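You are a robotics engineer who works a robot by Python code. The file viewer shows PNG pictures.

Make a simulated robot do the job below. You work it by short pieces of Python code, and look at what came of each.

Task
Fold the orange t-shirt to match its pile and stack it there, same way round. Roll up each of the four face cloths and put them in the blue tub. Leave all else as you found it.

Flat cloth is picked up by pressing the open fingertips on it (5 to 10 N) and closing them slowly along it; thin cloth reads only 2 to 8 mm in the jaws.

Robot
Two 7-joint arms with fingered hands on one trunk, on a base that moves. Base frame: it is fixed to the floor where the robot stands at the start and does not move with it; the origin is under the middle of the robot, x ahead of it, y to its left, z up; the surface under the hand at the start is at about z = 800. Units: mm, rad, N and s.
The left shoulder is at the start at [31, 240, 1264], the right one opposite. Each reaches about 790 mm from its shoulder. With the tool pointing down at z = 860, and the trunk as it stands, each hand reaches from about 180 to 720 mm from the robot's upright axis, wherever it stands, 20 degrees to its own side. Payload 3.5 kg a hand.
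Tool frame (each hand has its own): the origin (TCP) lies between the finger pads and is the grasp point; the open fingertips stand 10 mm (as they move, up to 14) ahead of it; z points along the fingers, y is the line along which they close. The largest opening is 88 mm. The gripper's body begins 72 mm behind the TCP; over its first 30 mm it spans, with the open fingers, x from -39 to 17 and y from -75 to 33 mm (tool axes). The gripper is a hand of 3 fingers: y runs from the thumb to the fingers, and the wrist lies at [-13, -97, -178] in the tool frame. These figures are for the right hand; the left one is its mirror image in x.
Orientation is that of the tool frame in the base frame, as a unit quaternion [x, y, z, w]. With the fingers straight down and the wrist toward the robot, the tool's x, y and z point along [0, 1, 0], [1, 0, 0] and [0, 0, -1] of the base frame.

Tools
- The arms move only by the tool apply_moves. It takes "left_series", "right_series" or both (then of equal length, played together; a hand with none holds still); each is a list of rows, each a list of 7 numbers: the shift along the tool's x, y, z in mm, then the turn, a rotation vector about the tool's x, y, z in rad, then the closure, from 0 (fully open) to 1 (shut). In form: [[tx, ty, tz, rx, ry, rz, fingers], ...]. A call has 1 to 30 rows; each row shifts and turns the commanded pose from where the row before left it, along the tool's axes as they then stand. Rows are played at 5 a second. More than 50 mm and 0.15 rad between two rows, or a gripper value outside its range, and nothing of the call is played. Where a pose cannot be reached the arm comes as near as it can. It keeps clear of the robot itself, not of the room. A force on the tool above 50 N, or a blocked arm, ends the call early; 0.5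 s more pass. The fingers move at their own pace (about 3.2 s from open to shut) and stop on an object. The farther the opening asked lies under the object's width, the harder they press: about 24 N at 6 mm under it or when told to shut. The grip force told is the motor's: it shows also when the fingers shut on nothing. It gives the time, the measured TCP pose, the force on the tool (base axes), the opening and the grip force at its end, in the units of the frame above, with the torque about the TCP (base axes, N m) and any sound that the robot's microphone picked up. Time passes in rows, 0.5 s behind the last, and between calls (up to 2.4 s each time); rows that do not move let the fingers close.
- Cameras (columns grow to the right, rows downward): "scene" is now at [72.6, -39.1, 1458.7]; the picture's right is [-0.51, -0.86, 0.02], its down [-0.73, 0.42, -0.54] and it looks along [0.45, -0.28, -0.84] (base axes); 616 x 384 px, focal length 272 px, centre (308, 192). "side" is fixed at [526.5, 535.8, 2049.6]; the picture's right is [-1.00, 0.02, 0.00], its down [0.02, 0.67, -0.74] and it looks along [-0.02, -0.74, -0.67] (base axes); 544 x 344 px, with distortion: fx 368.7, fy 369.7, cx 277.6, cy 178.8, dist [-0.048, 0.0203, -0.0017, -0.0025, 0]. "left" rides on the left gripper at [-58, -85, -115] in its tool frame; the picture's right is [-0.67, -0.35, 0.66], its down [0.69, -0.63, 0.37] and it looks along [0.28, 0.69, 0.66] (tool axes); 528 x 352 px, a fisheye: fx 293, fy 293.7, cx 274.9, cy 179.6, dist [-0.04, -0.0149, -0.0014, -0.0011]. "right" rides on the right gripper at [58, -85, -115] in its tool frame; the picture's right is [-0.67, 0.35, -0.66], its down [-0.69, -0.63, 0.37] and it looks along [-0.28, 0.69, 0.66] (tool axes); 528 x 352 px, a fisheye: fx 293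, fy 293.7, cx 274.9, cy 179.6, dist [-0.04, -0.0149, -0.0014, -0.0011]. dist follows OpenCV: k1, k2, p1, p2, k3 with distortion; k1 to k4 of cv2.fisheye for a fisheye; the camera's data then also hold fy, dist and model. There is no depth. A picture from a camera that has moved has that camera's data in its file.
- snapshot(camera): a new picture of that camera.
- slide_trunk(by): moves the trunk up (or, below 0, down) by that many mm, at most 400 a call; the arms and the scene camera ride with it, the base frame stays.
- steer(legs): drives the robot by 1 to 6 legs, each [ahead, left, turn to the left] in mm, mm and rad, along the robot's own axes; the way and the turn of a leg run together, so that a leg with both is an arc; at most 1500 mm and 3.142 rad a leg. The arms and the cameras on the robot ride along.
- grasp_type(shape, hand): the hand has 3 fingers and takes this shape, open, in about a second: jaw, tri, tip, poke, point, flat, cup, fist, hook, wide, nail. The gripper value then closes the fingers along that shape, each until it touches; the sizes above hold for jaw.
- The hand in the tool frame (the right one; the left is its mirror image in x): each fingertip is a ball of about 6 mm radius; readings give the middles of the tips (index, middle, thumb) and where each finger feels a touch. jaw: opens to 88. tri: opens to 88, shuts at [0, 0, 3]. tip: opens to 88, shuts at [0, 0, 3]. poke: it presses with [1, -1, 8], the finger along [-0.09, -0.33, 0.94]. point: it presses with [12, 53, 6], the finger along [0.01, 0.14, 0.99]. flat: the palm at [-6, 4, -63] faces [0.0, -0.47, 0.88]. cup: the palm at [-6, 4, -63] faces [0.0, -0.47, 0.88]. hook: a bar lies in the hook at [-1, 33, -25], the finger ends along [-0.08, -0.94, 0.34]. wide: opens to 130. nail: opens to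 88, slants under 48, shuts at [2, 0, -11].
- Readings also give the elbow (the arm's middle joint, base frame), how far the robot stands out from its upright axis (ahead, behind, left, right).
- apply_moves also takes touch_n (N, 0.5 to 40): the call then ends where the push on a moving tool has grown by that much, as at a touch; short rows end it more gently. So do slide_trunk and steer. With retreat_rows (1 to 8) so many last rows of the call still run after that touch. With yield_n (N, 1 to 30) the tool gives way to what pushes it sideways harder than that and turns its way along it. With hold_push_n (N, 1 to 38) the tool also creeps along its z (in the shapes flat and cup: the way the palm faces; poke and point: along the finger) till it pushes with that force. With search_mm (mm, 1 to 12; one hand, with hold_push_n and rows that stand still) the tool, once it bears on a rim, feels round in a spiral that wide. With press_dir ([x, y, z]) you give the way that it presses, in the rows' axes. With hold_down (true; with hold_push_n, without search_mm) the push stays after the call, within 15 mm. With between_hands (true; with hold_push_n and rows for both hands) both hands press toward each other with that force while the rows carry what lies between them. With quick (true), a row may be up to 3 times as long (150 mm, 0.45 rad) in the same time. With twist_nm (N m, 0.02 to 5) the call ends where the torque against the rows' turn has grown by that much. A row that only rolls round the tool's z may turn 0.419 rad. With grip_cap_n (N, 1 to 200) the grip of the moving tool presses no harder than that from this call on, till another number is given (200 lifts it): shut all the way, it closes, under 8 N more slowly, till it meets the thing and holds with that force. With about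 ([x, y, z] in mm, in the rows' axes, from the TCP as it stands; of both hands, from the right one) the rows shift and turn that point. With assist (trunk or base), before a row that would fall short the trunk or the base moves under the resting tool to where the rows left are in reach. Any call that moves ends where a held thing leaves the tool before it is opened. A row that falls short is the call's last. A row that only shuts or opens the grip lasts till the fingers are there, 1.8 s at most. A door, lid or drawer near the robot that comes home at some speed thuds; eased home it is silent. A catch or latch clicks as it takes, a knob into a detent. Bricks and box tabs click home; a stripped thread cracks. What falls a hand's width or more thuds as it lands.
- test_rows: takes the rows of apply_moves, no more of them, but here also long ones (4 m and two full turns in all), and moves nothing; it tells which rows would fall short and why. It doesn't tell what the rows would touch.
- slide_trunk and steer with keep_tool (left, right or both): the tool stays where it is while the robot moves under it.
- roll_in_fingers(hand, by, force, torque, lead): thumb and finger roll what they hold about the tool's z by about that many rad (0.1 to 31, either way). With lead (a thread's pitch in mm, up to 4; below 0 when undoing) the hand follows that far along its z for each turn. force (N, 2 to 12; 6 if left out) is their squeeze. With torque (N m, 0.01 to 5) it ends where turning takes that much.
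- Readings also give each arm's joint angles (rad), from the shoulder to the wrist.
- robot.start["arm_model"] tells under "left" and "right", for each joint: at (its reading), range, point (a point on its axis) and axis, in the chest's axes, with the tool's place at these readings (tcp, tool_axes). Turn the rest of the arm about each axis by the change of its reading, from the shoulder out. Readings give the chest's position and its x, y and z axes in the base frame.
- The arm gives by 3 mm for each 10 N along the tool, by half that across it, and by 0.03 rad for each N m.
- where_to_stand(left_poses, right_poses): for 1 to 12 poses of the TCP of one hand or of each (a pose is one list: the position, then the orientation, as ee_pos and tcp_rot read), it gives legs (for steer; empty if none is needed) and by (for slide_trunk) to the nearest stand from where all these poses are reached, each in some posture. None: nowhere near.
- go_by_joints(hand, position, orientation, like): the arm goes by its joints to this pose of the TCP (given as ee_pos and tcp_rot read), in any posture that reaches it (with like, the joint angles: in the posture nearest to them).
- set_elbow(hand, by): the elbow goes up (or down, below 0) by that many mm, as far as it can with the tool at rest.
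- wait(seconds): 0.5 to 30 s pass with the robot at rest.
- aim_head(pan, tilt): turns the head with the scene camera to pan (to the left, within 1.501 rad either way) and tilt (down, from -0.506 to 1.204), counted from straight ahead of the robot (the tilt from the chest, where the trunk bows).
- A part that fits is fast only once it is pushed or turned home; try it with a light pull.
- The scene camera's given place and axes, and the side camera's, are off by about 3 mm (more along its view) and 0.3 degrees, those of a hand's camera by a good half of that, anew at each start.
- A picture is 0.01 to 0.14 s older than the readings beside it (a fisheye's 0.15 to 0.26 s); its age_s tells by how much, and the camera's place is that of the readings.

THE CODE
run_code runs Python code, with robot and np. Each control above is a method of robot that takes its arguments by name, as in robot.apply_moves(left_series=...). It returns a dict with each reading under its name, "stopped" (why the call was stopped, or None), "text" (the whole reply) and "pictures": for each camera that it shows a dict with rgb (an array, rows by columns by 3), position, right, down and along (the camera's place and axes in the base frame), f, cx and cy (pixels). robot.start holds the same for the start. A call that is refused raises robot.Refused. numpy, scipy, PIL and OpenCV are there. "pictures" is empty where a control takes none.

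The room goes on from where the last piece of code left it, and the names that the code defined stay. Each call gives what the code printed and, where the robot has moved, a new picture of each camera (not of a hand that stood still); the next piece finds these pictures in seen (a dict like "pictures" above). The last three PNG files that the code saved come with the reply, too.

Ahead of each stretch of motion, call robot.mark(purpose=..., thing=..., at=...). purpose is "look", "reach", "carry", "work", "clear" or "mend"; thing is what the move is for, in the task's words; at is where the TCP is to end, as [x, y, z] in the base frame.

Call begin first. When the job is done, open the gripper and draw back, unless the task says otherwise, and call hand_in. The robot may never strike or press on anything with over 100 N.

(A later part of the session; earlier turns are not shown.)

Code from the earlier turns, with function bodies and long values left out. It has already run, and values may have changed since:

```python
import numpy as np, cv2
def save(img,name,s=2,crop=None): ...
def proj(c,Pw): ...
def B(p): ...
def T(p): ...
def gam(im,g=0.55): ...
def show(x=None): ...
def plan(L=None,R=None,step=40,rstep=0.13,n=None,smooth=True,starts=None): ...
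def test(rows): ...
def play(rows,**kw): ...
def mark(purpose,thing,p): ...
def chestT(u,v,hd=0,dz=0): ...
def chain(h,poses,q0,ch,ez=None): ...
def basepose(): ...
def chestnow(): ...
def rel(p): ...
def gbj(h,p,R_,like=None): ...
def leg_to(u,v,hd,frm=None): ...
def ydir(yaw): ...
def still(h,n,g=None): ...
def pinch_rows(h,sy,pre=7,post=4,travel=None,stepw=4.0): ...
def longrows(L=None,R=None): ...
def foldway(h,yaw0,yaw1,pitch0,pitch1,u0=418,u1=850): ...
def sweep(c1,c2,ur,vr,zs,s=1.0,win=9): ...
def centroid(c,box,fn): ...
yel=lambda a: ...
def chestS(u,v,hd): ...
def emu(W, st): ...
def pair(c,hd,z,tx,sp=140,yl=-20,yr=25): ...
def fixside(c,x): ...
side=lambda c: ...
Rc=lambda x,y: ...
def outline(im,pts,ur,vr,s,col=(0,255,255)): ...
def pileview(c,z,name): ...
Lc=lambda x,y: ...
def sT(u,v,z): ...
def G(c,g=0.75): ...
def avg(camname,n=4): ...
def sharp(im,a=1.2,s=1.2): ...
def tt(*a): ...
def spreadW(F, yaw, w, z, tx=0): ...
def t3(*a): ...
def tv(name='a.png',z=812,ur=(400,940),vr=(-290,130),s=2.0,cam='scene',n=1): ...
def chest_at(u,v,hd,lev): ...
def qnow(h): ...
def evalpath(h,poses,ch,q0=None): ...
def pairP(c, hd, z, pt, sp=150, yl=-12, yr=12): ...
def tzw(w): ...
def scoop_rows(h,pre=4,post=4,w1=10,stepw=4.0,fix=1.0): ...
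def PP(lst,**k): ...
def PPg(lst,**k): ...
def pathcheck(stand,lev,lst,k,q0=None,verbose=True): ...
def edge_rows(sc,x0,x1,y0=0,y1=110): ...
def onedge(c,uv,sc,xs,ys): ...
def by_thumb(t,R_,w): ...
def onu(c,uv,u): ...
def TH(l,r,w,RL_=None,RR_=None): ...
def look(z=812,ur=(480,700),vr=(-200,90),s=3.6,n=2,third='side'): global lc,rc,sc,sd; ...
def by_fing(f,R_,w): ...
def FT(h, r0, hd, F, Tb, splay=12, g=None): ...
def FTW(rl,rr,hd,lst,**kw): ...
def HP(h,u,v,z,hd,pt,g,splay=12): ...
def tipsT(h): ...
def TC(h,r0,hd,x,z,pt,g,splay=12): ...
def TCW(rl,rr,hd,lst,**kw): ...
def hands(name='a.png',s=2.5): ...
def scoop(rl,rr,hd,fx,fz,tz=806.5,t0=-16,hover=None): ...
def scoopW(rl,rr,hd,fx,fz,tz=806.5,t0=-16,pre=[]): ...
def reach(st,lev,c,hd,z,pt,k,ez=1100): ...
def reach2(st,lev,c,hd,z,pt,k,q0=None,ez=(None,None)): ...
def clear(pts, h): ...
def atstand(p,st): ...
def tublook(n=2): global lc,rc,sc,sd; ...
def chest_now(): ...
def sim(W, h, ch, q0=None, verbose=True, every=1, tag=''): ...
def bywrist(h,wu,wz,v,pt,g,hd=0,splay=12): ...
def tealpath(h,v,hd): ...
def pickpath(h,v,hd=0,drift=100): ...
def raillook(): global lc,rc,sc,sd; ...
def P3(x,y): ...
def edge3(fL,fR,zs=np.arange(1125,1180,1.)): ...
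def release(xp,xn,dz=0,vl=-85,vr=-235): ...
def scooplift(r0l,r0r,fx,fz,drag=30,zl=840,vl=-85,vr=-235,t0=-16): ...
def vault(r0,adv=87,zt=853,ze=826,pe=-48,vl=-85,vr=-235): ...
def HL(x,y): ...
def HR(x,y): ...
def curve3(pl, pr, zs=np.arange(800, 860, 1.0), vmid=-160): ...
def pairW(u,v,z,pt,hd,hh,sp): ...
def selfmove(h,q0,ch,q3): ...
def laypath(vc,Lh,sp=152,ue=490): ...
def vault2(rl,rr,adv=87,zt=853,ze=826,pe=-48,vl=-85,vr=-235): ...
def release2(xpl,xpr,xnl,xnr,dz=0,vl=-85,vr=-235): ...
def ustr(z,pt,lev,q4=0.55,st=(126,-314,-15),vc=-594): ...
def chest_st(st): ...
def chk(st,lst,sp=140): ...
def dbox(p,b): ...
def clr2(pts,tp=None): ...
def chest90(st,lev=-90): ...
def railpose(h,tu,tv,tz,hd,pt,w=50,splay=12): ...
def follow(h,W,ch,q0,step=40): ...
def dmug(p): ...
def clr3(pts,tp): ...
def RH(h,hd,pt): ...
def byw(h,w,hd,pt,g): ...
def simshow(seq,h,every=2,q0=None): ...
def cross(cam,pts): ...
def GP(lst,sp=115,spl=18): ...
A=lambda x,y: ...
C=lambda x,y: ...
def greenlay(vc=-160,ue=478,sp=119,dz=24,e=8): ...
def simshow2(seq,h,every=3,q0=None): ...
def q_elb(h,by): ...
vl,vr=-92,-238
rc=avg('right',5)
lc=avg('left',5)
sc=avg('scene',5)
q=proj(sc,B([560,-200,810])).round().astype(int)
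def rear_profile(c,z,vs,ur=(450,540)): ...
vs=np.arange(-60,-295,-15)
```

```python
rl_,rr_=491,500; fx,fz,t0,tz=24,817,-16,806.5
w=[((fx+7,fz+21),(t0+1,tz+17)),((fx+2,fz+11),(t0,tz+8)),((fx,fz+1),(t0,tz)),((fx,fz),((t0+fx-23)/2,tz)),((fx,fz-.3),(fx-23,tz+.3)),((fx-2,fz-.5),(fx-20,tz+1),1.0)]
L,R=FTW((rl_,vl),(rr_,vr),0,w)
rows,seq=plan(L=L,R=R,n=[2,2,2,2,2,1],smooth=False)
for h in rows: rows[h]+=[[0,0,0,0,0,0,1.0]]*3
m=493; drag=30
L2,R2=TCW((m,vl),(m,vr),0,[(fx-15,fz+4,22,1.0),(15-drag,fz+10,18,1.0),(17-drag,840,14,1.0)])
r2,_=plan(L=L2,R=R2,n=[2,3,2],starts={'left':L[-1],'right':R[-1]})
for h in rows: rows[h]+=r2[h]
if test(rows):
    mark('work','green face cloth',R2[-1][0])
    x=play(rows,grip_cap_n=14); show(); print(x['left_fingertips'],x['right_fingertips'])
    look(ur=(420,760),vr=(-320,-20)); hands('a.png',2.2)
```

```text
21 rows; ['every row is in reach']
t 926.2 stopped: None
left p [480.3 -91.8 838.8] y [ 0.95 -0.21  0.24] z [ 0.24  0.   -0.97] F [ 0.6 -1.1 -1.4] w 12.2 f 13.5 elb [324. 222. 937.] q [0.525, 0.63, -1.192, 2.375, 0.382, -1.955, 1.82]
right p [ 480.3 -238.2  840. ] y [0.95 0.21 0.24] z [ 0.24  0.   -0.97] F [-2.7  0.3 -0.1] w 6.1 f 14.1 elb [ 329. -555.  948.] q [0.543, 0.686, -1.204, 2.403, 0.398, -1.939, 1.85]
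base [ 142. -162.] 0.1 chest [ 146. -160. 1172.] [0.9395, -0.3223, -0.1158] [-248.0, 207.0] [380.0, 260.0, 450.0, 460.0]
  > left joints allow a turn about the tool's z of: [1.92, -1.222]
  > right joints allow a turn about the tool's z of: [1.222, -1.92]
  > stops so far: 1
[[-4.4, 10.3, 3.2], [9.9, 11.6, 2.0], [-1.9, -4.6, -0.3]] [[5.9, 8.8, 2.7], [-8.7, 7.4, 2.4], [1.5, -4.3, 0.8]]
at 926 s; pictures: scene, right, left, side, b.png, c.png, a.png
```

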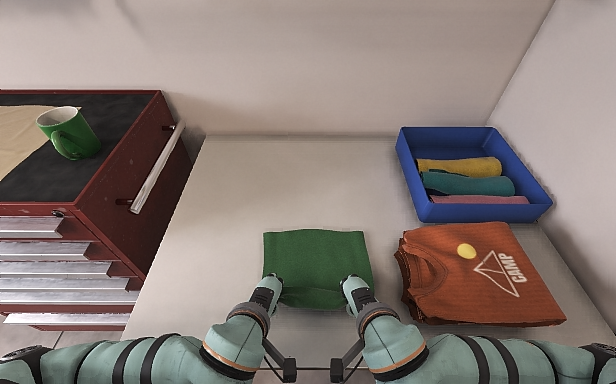

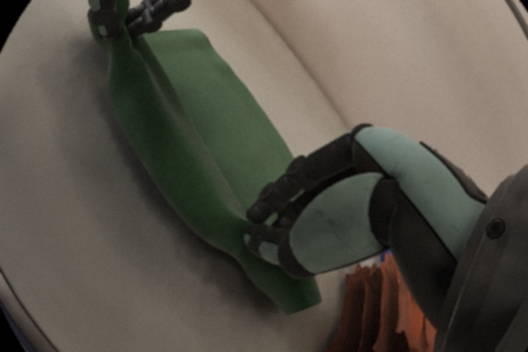

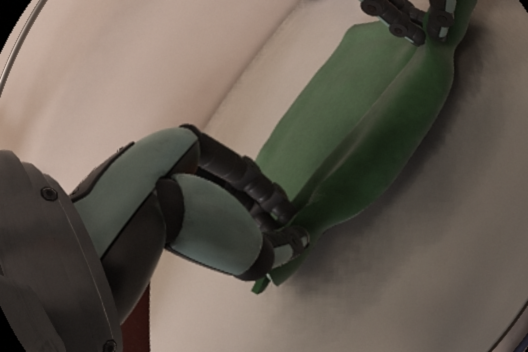

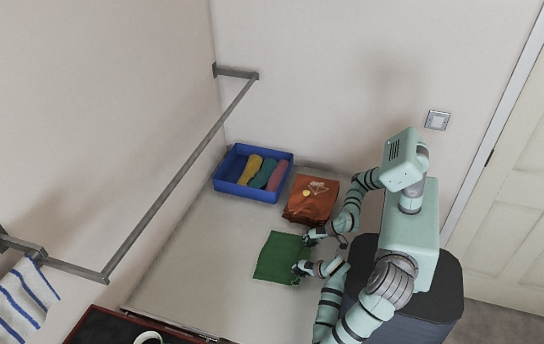

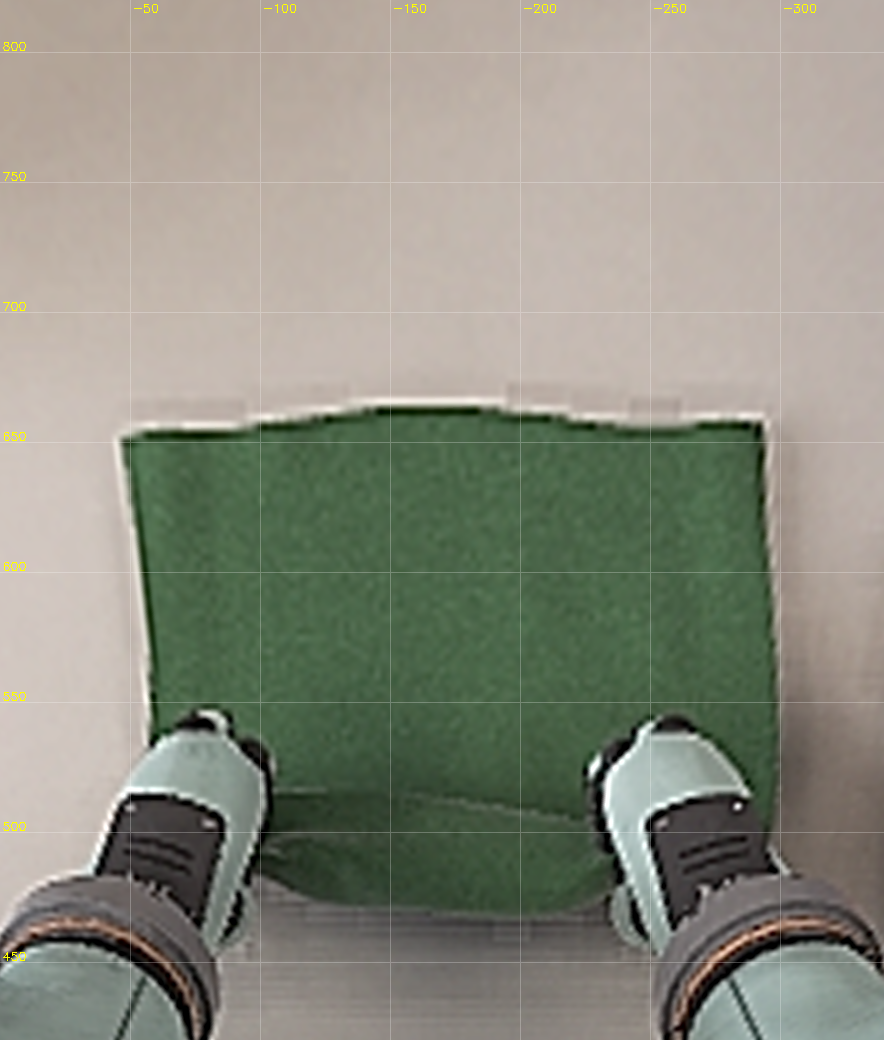

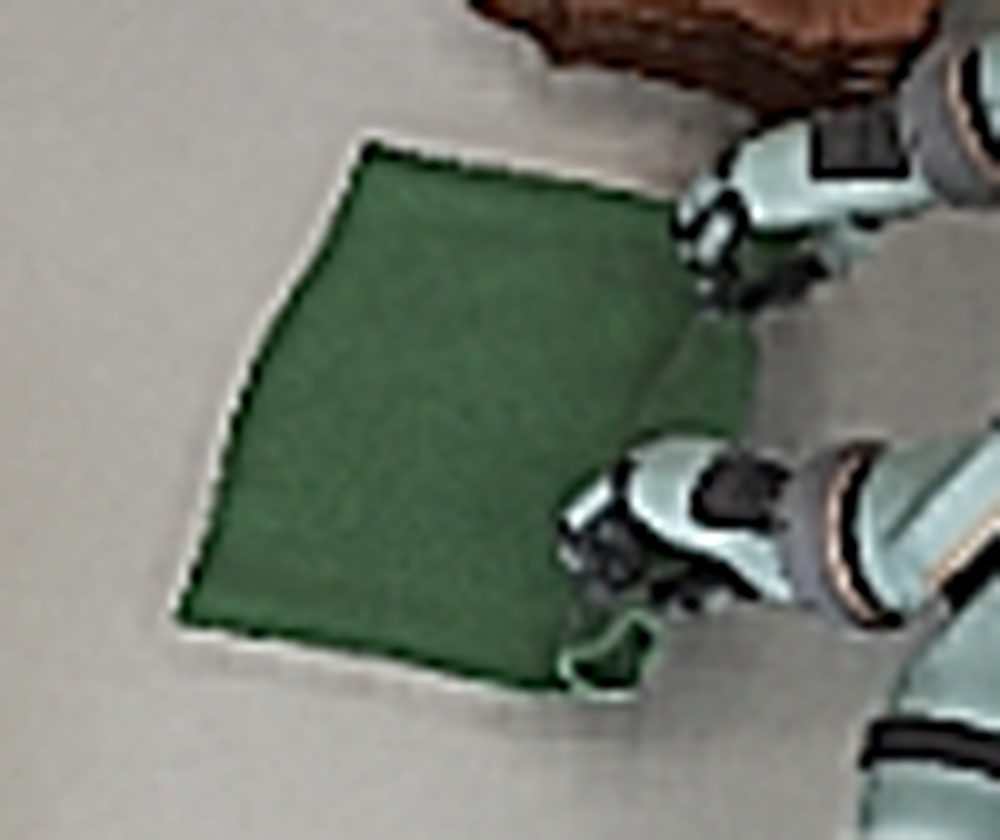

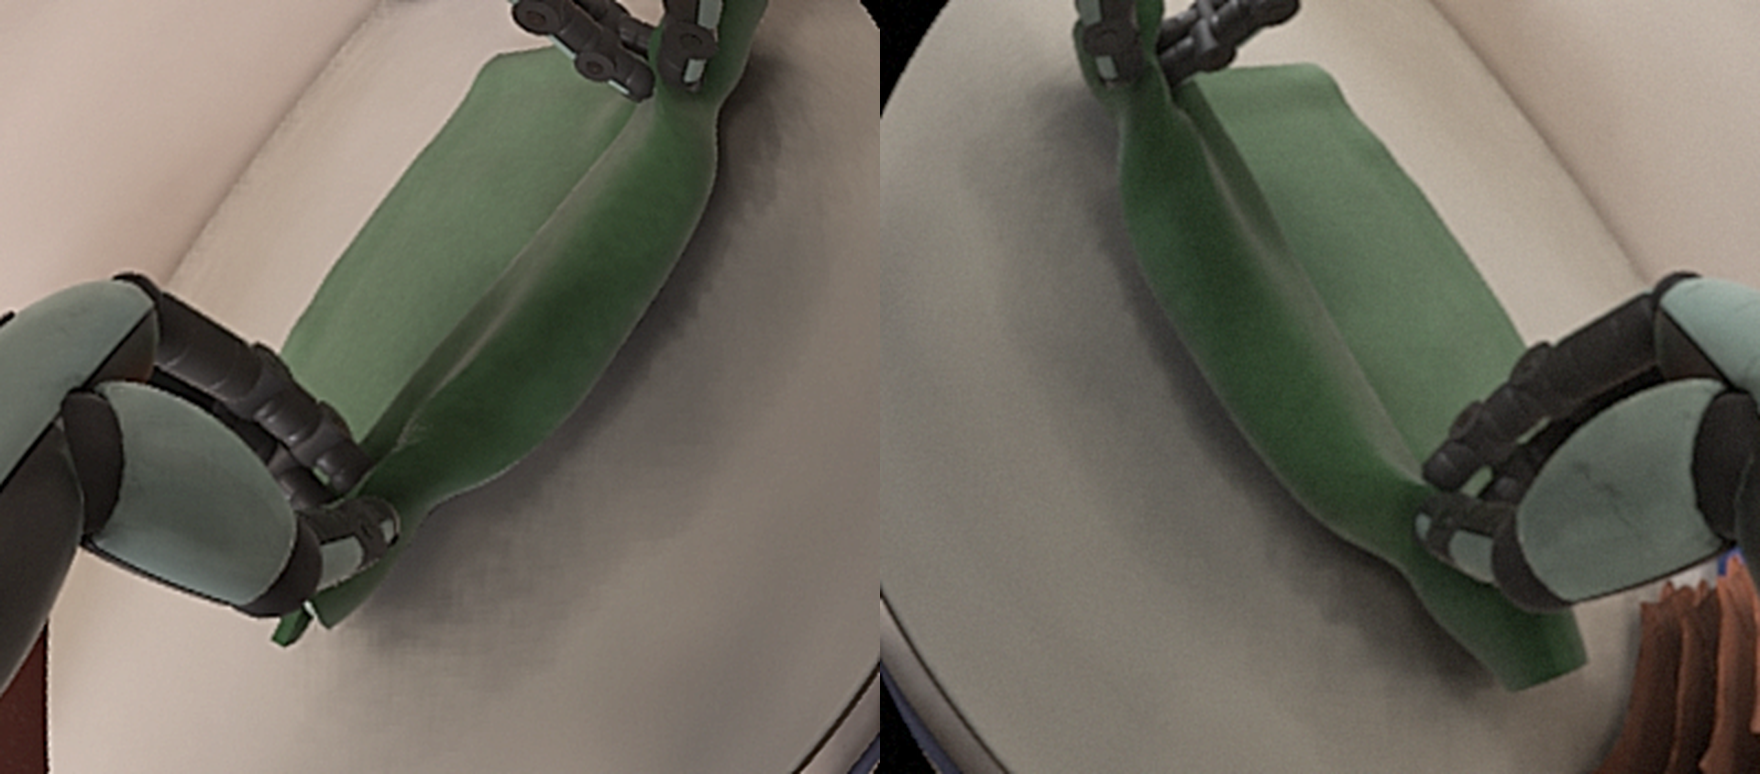

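```python
rows=vault(463,vl=vl,vr=vr)
if test(rows):
    mark('work','green face cloth',(550,vr,826))
    x=play(rows); show(); print(x['left_fingertips'],x['right_fingertips'])
    look(ur=(420,760),vr=(-320,-20)); hands('a.png',2.2)
```

```text
12 rows; ['every row is in reach']
t 929.1 stopped: None
left p [550.1 -91.7 826.5] y [ 0.65 -0.21 -0.73] z [-0.75  0.   -0.67] F [-1.  -1.5  0.7] w 8.7 f 14.1 elb [431. 158. 996.] q [0.916, 0.473, -0.817, 1.51, 1.874, -2.133, 1.553]
right p [ 549.9 -238.   826.3] y [ 0.65  0.21 -0.73] z [-0.75 -0.   -0.67] F [-2.3  0.7 -0.4] w 5.5 f 14.5 elb [ 435. -492. 1006.] q [0.935, 0.536, -0.869, 1.534, 1.894, -2.065, 1.531]
base [ 142. -162.] 0.1 chest [ 148. -160. 1171.] [0.9393, -0.3223, -0.1178] [-248.0, 207.0] [540.0, 260.0, 390.0, 410.0]
  > left joints allow a turn about the tool's z of: [1.745, -1.396]
  > right joints allow a turn about the tool's z of: [1.571, -1.745]
  > stops so far: 1
[[-4.1, 8.9, 1.9], [9.4, 8.4, 2.2], [-1.7, -7.0, 0.1]] [[5.9, 8.8, 2.7], [-9.7, 6.9, 2.0], [1.5, -4.3, 0.8]]
at 929 s; pictures: scene, right, left, side, b.png, c.png, a.png
```

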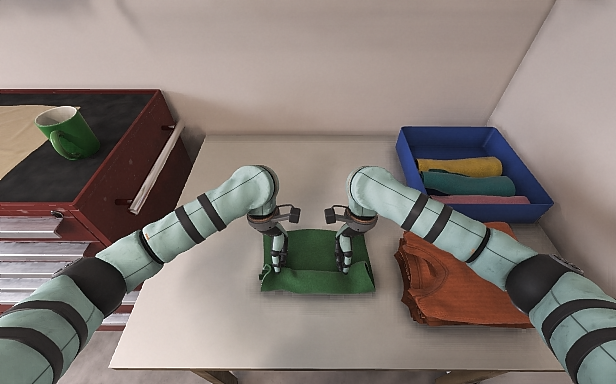

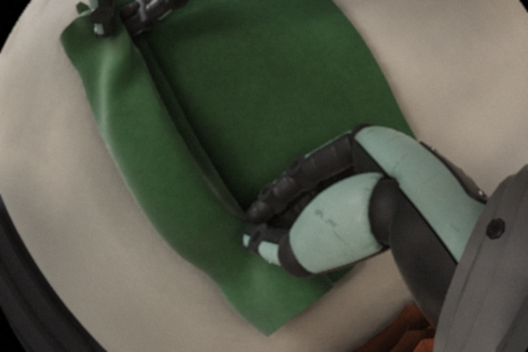

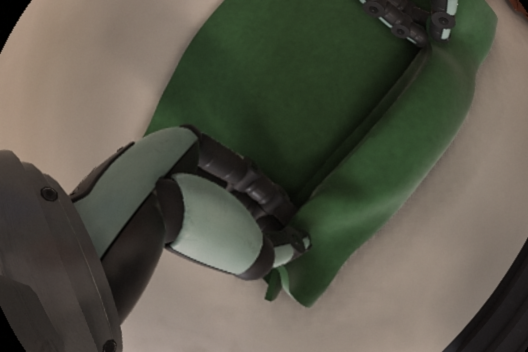

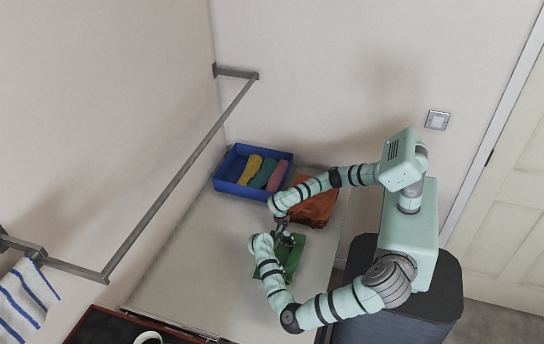

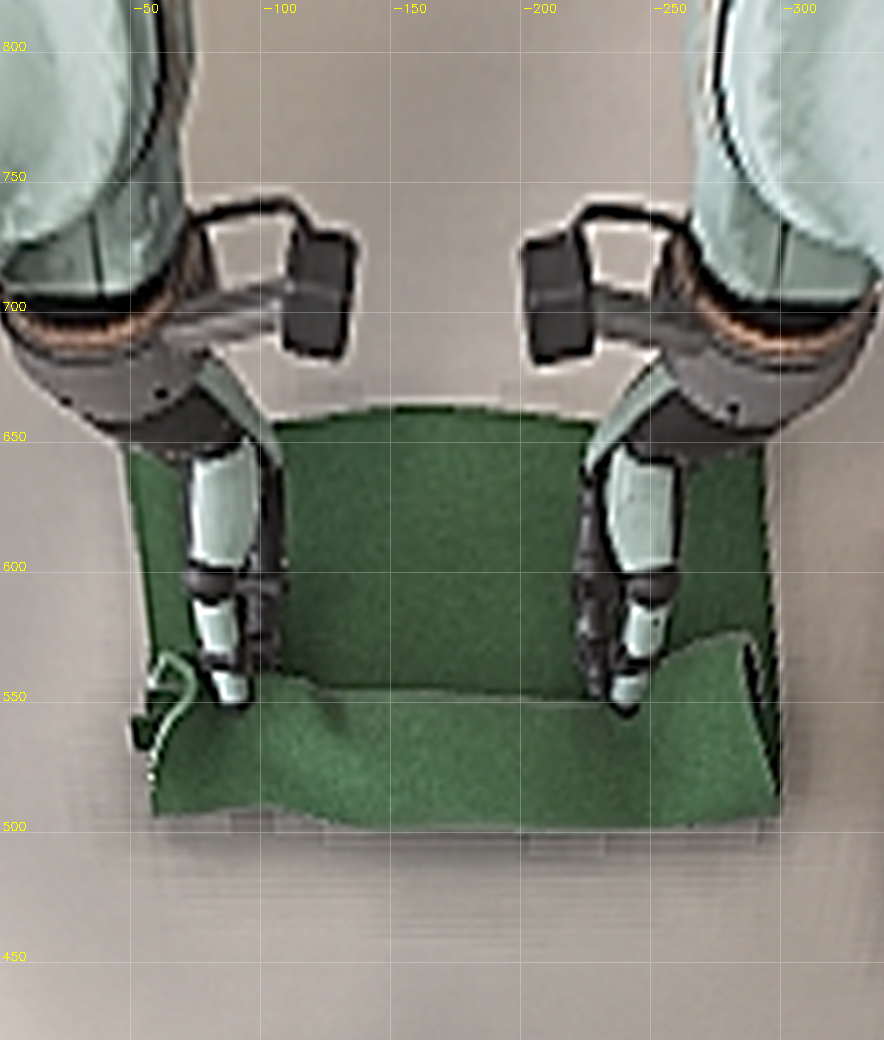

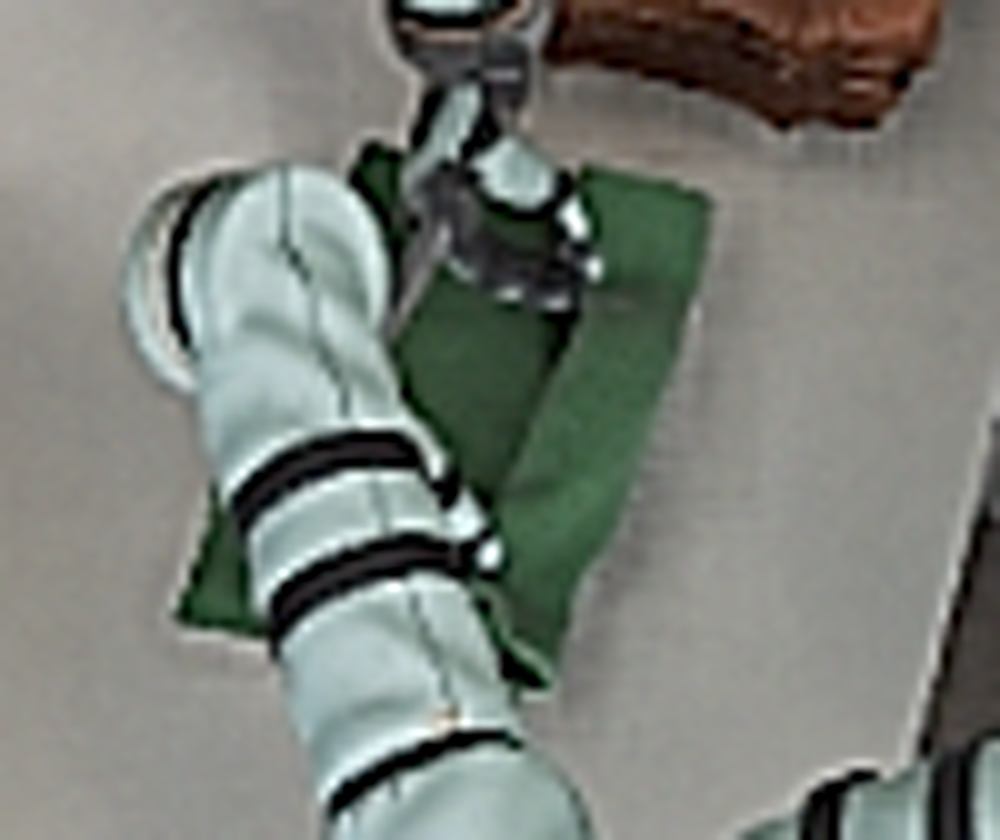

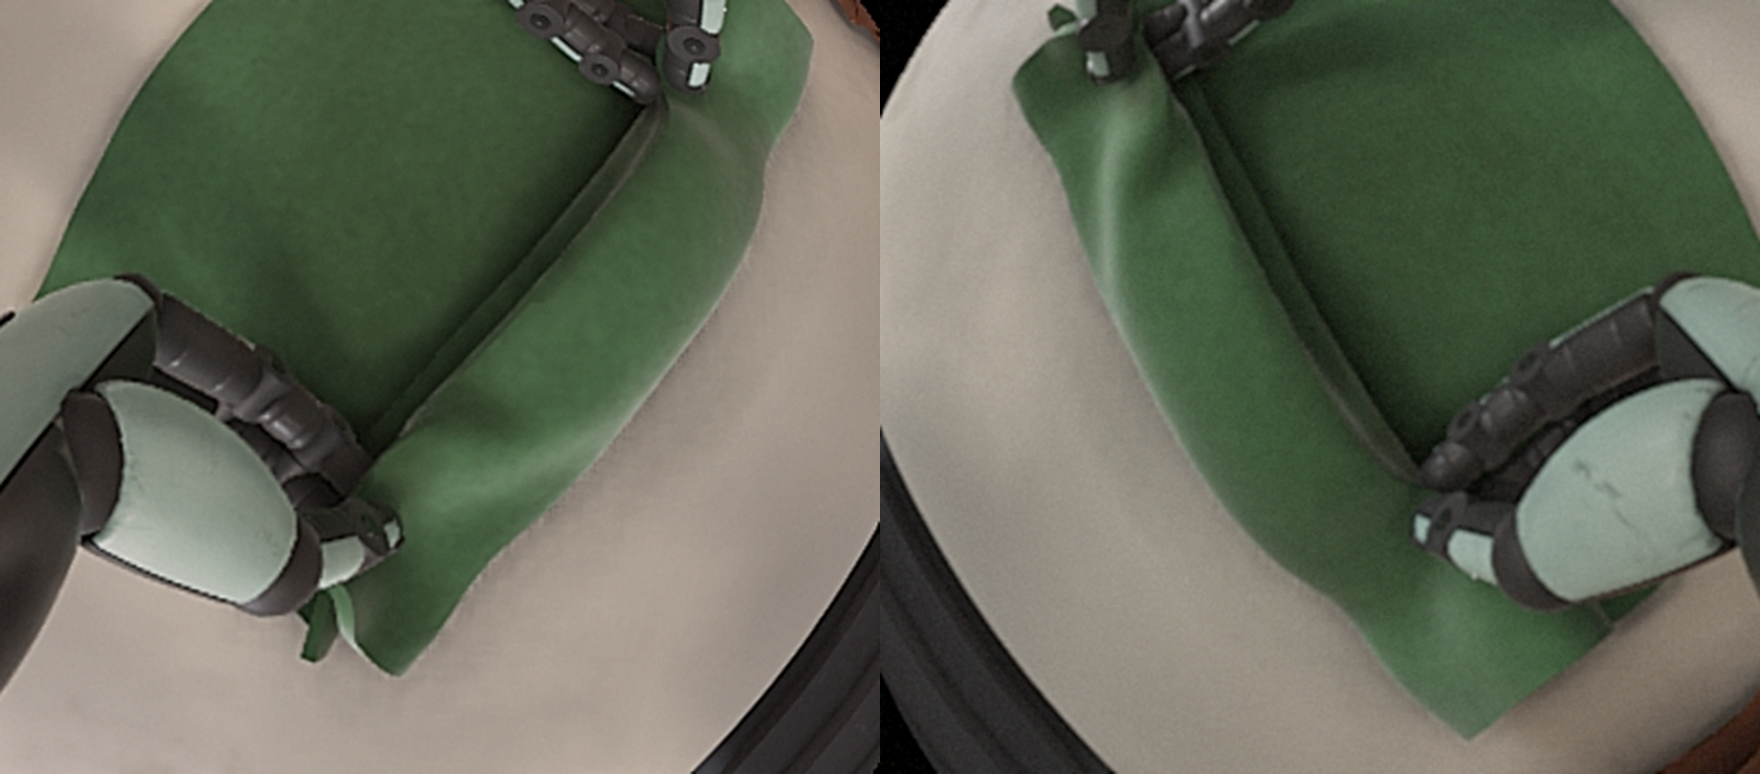

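```python
rows=release(550,502,vl=vl,vr=vr)
if test(rows):
    mark('clear','green face cloth',(508,vr,849))
    x=play(rows); show(); print(x['left_fingertips'],x['right_fingertips'])
    look(ur=(420,760),vr=(-320,-20)); hands('a.png',2.2)
    print(vs); print('L',rear_profile(lc,812,vs)); print('R',rear_profile(rc,812,vs))
```

```text
12 rows; ['every row is in reach']
t 932.7 stopped: None
left p [507.9 -92.  850.1] y [ 0.94 -0.21  0.29] z [ 0.29  0.   -0.96] F [ 0.6 -1.6 -1.5] w 38.9 f 0.0 elb [320. 217. 931.] q [0.501, 0.602, -1.094, 2.34, 0.339, -1.883, 1.702]
right p [ 507.7 -238.4  849.4] y [0.94 0.2  0.28] z [ 0.29 -0.   -0.96] F [-2.7  0.9  0.9] w 39.7 f 0.0 elb [ 324. -549.  941.] q [0.513, 0.658, -1.105, 2.363, 0.356, -1.874, 1.738]
base [ 142. -162.] 0.1 chest [ 146. -160. 1171.] [0.9395, -0.3223, -0.1161] [-248.0, 207.0] [420.0, 260.0, 440.0, 460.0]
  > left joints allow a turn about the tool's z of: [1.745, -1.047]
  > right joints allow a turn about the tool's z of: [1.222, -1.745]
  > stops so far: 1
[[-5.1, 26.9, 2.9], [10.4, 26.1, 3.0], [1.4, -26.9, 1.8]] [[4.6, 25.6, 2.4], [-8.4, 26.7, 2.4], [0.0, -25.9, 2.2]]
[ -60  -75  -90 -105 -120 -135 -150 -165 -180 -195 -210 -225 -240 -255 -270 -285]
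L [493.  495.5 495.5 492.5 489.  486.  484.  484.5 486.  486.5 486.5 487.  489.5 493.  494.  493. ]
R [491.5 493.5 493.5 490.  486.5 483.5 481.5 482.  483.  483.  483.  483.5 486.5 490.5 489.5 489. ]
at 933 s; pictures: scene, right, left, side, b.png, c.png, a.png
```

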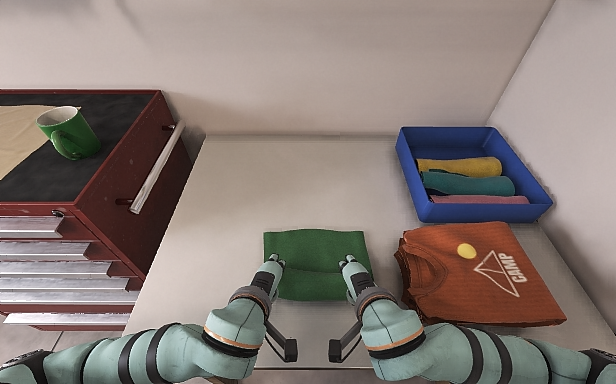

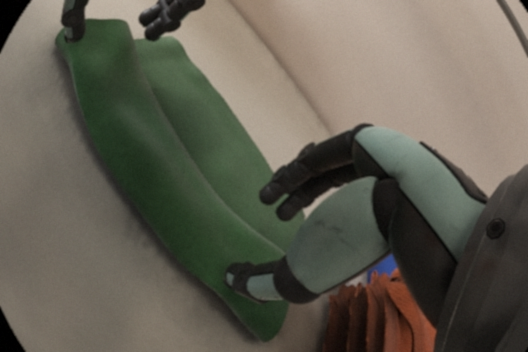

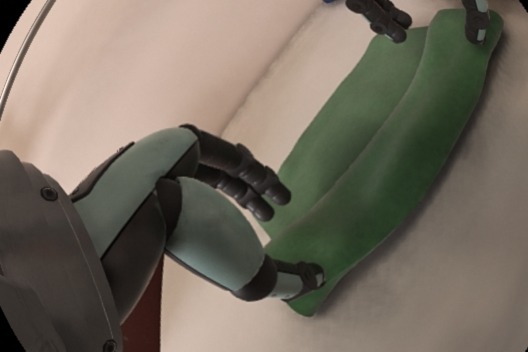

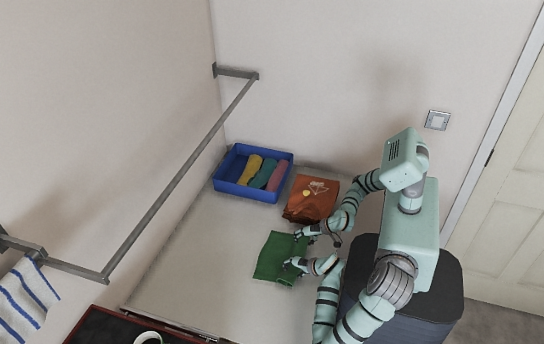

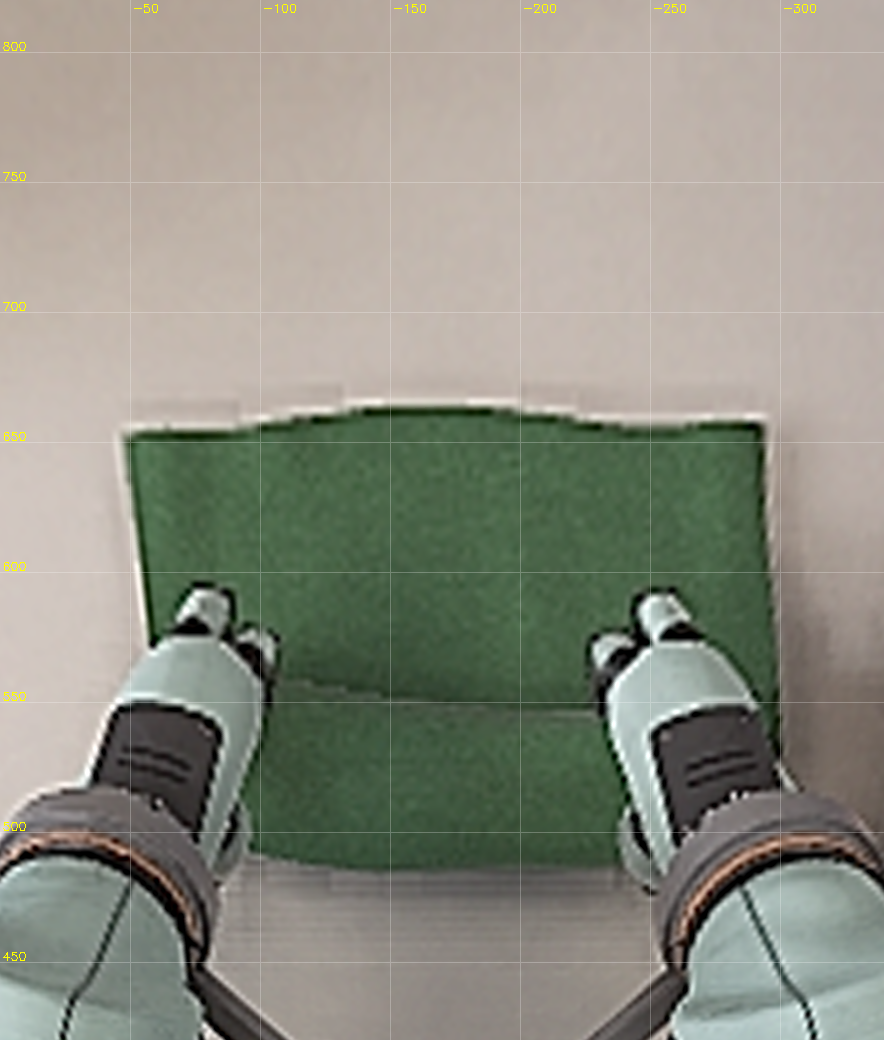

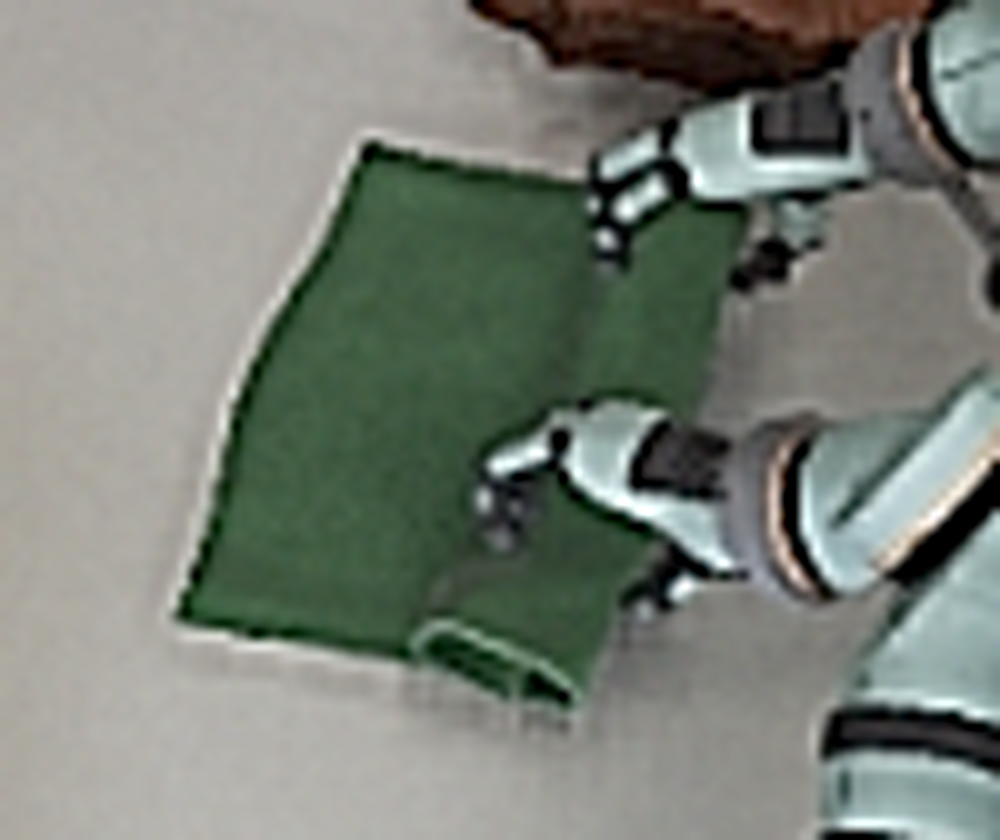

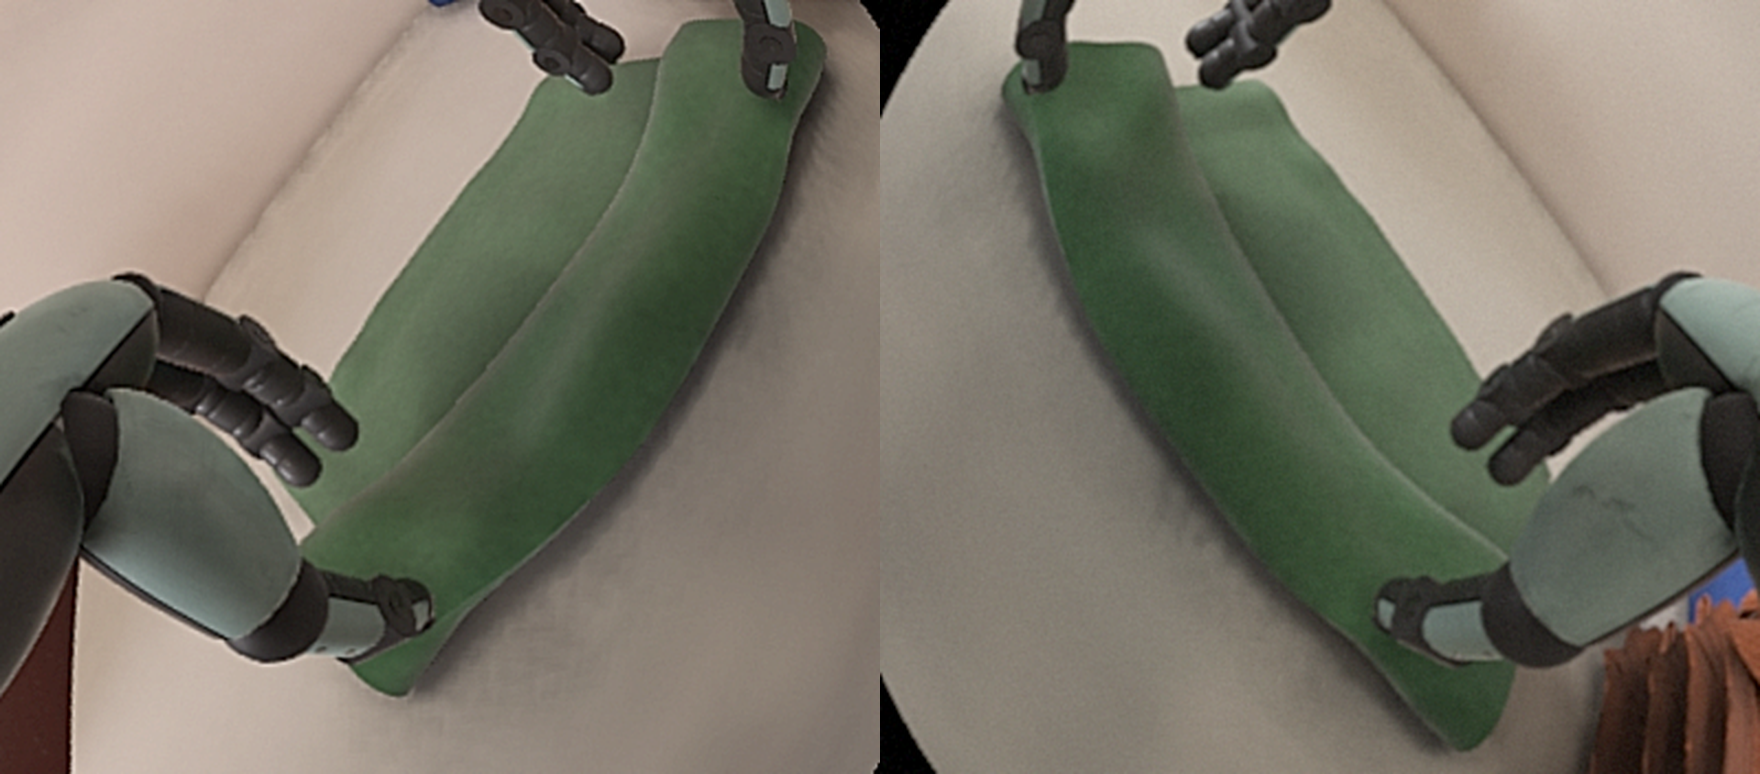

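```python
vl,vr=-96,-240
rows=scooplift(494,488,27,818,drag=20,zl=843,vl=vl,vr=vr); r=491
if test(rows):
    mark('work','green face cloth',(r-3,vr,843))
    x=play(rows); show(); print(x['left_fingertips'],x['right_fingertips'])
    look(ur=(420,760),vr=(-320,-20)); hands('a.png',2.2)
```

```text
18 rows; ['every row is in reach']
t 937.2 stopped: None
left p [488.3 -96.  842.2] y [ 0.95 -0.21  0.24] z [ 0.24  0.   -0.97] F [ 0.1 -1.3 -0.5] w 7.5 f 13.6 elb [303. 209. 919.] q [0.443, 0.562, -1.086, 2.356, 0.356, -1.927, 1.679]
right p [ 488.5 -239.5  842.7] y [0.95 0.21 0.24] z [ 0.25 -0.   -0.97] F [-3.2  1.7 -0.5] w 0.0 f 14.5 elb [ 310. -549.  932.] q [0.459, 0.644, -1.098, 2.391, 0.37, -1.902, 1.721]
base [ 142. -162.] 0.1 chest [ 146. -160. 1171.] [0.9395, -0.3223, -0.1162] [-248.0, 207.0] [390.0, 260.0, 440.0, 460.0]
  > left joints allow a turn about the tool's z of: [1.745, -1.047]
  > right joints allow a turn about the tool's z of: [1.222, -1.745]
  > stops so far: 1
[[-4.6, 9.4, 2.3], [10.0, 10.5, 2.6], [-2.4, -4.9, 0.9]] [[4.4, 3.3, 4.3], [-7.2, 3.8, 4.3], [-0.6, -10.9, 4.3]]
at 937 s; pictures: scene, right, left, side, b.png, c.png, a.png
```

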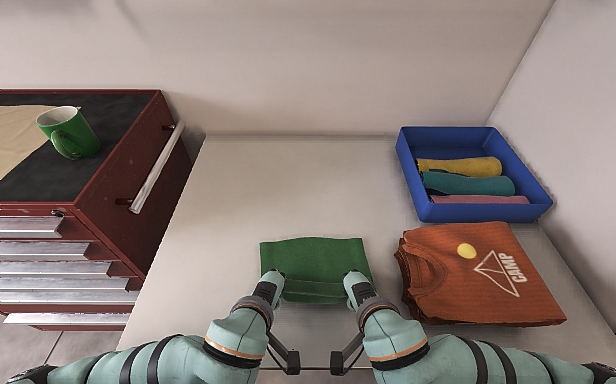

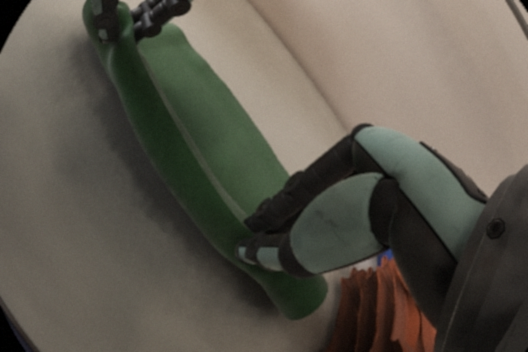

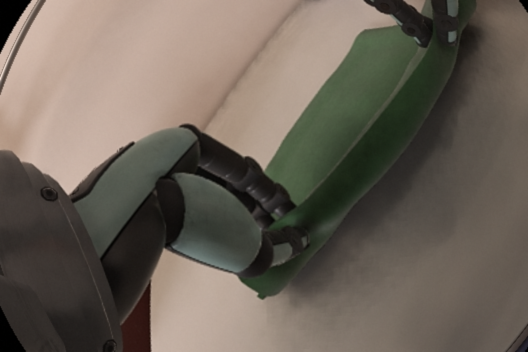

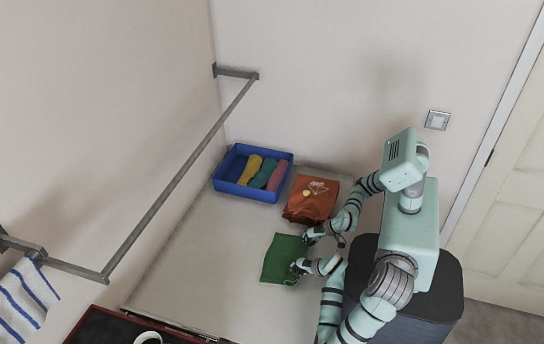

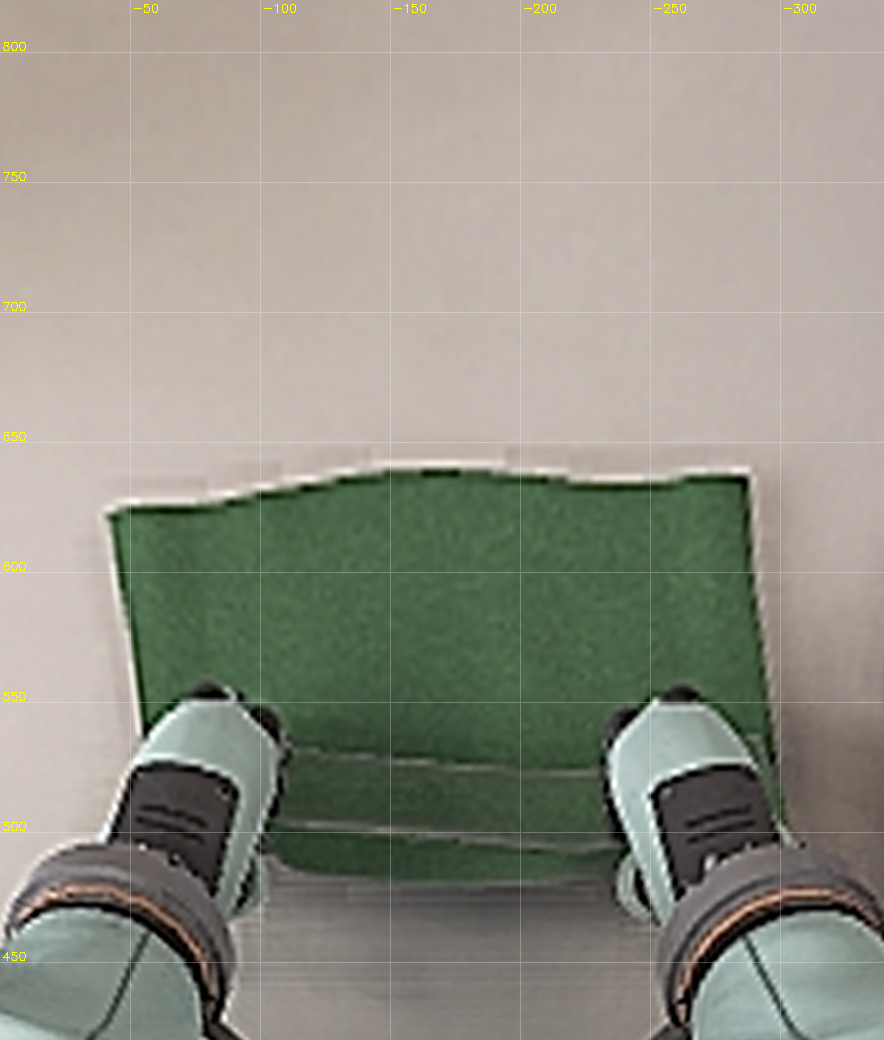

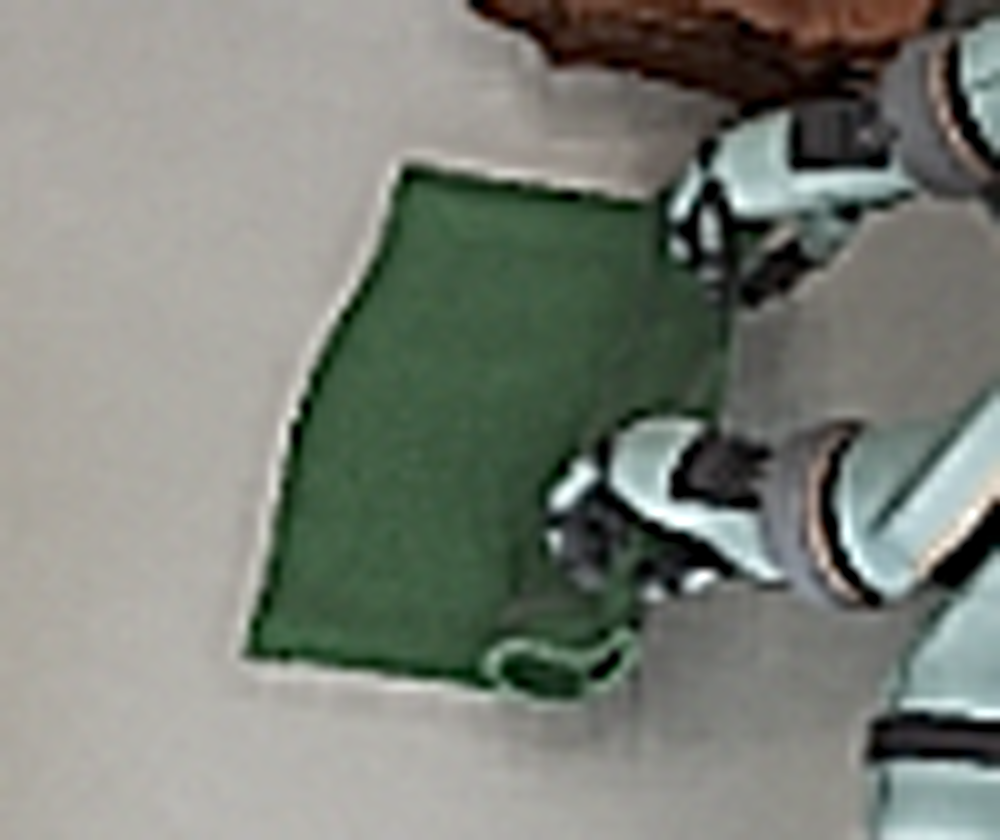

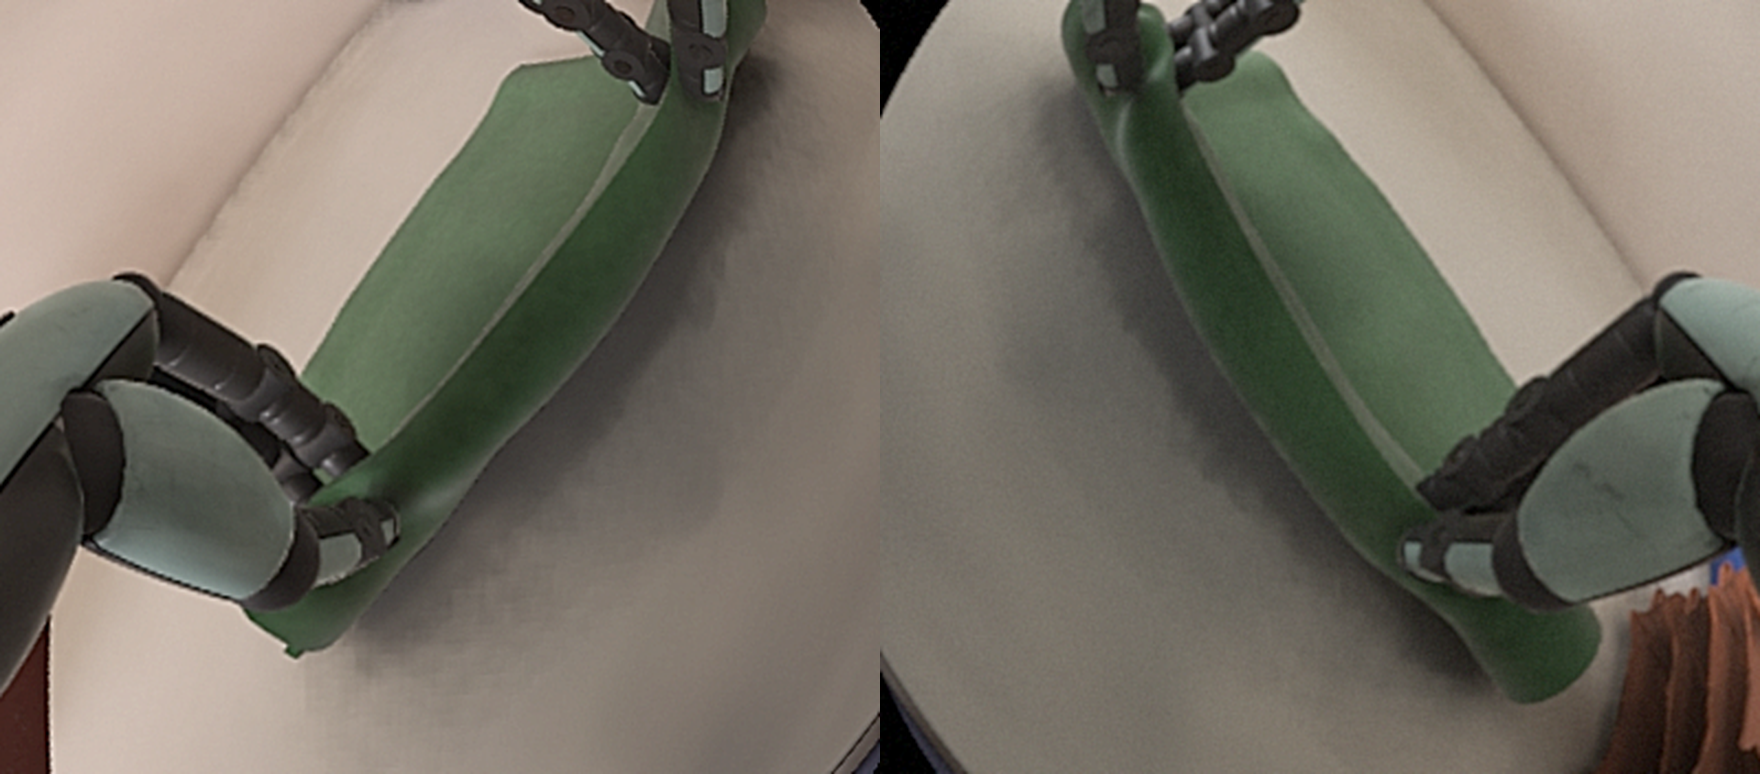

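```python
rows=vault2(473,469,adv=92,zt=856,ze=827,vl=vl,vr=vr)
if test(rows):
    mark('work','green face cloth',(561,vr,827))
    x=play(rows); show(); print(x['left_fingertips'],x['right_fingertips'])
    look(ur=(420,760),vr=(-320,-20)); hands('a.png',2.2)
```

```text
12 rows; ['every row is in reach']
t 940.1 stopped: None
left p [564.9 -96.9 827.3] y [ 0.65 -0.21 -0.73] z [-0.75  0.   -0.66] F [-0.8 -2.6  1.7] w 5.8 f 14.2 elb [424. 130. 978.] q [0.874, 0.354, -0.661, 1.421, 1.831, -2.295, 1.552]
right p [ 560.8 -240.3  827. ] y [ 0.65  0.21 -0.73] z [-0.74 -0.   -0.67] F [-1.8  0.7 -1.1] w 0.0 f 13.9 elb [ 429. -479.  993.] q [0.895, 0.473, -0.761, 1.484, 1.869, -2.175, 1.524]
base [ 142. -162.] 0.1 chest [ 149. -160. 1172.] [0.9394, -0.3223, -0.1174] [-248.0, 207.0] [550.0, 260.0, 360.0, 400.0]
  > left joints allow a turn about the tool's z of: [1.571, -1.396]
  > right joints allow a turn about the tool's z of: [1.571, -1.745]
  > stops so far: 1
[[-4.9, 8.5, 2.8], [9.1, 8.3, 1.8], [-0.9, -6.4, 2.8]] [[3.5, 0.5, 2.3], [-8.1, 1.7, 3.1], [-0.3, -12.1, 3.8]]
at 940 s; pictures: scene, right, left, side, b.png, c.png, a.png
```

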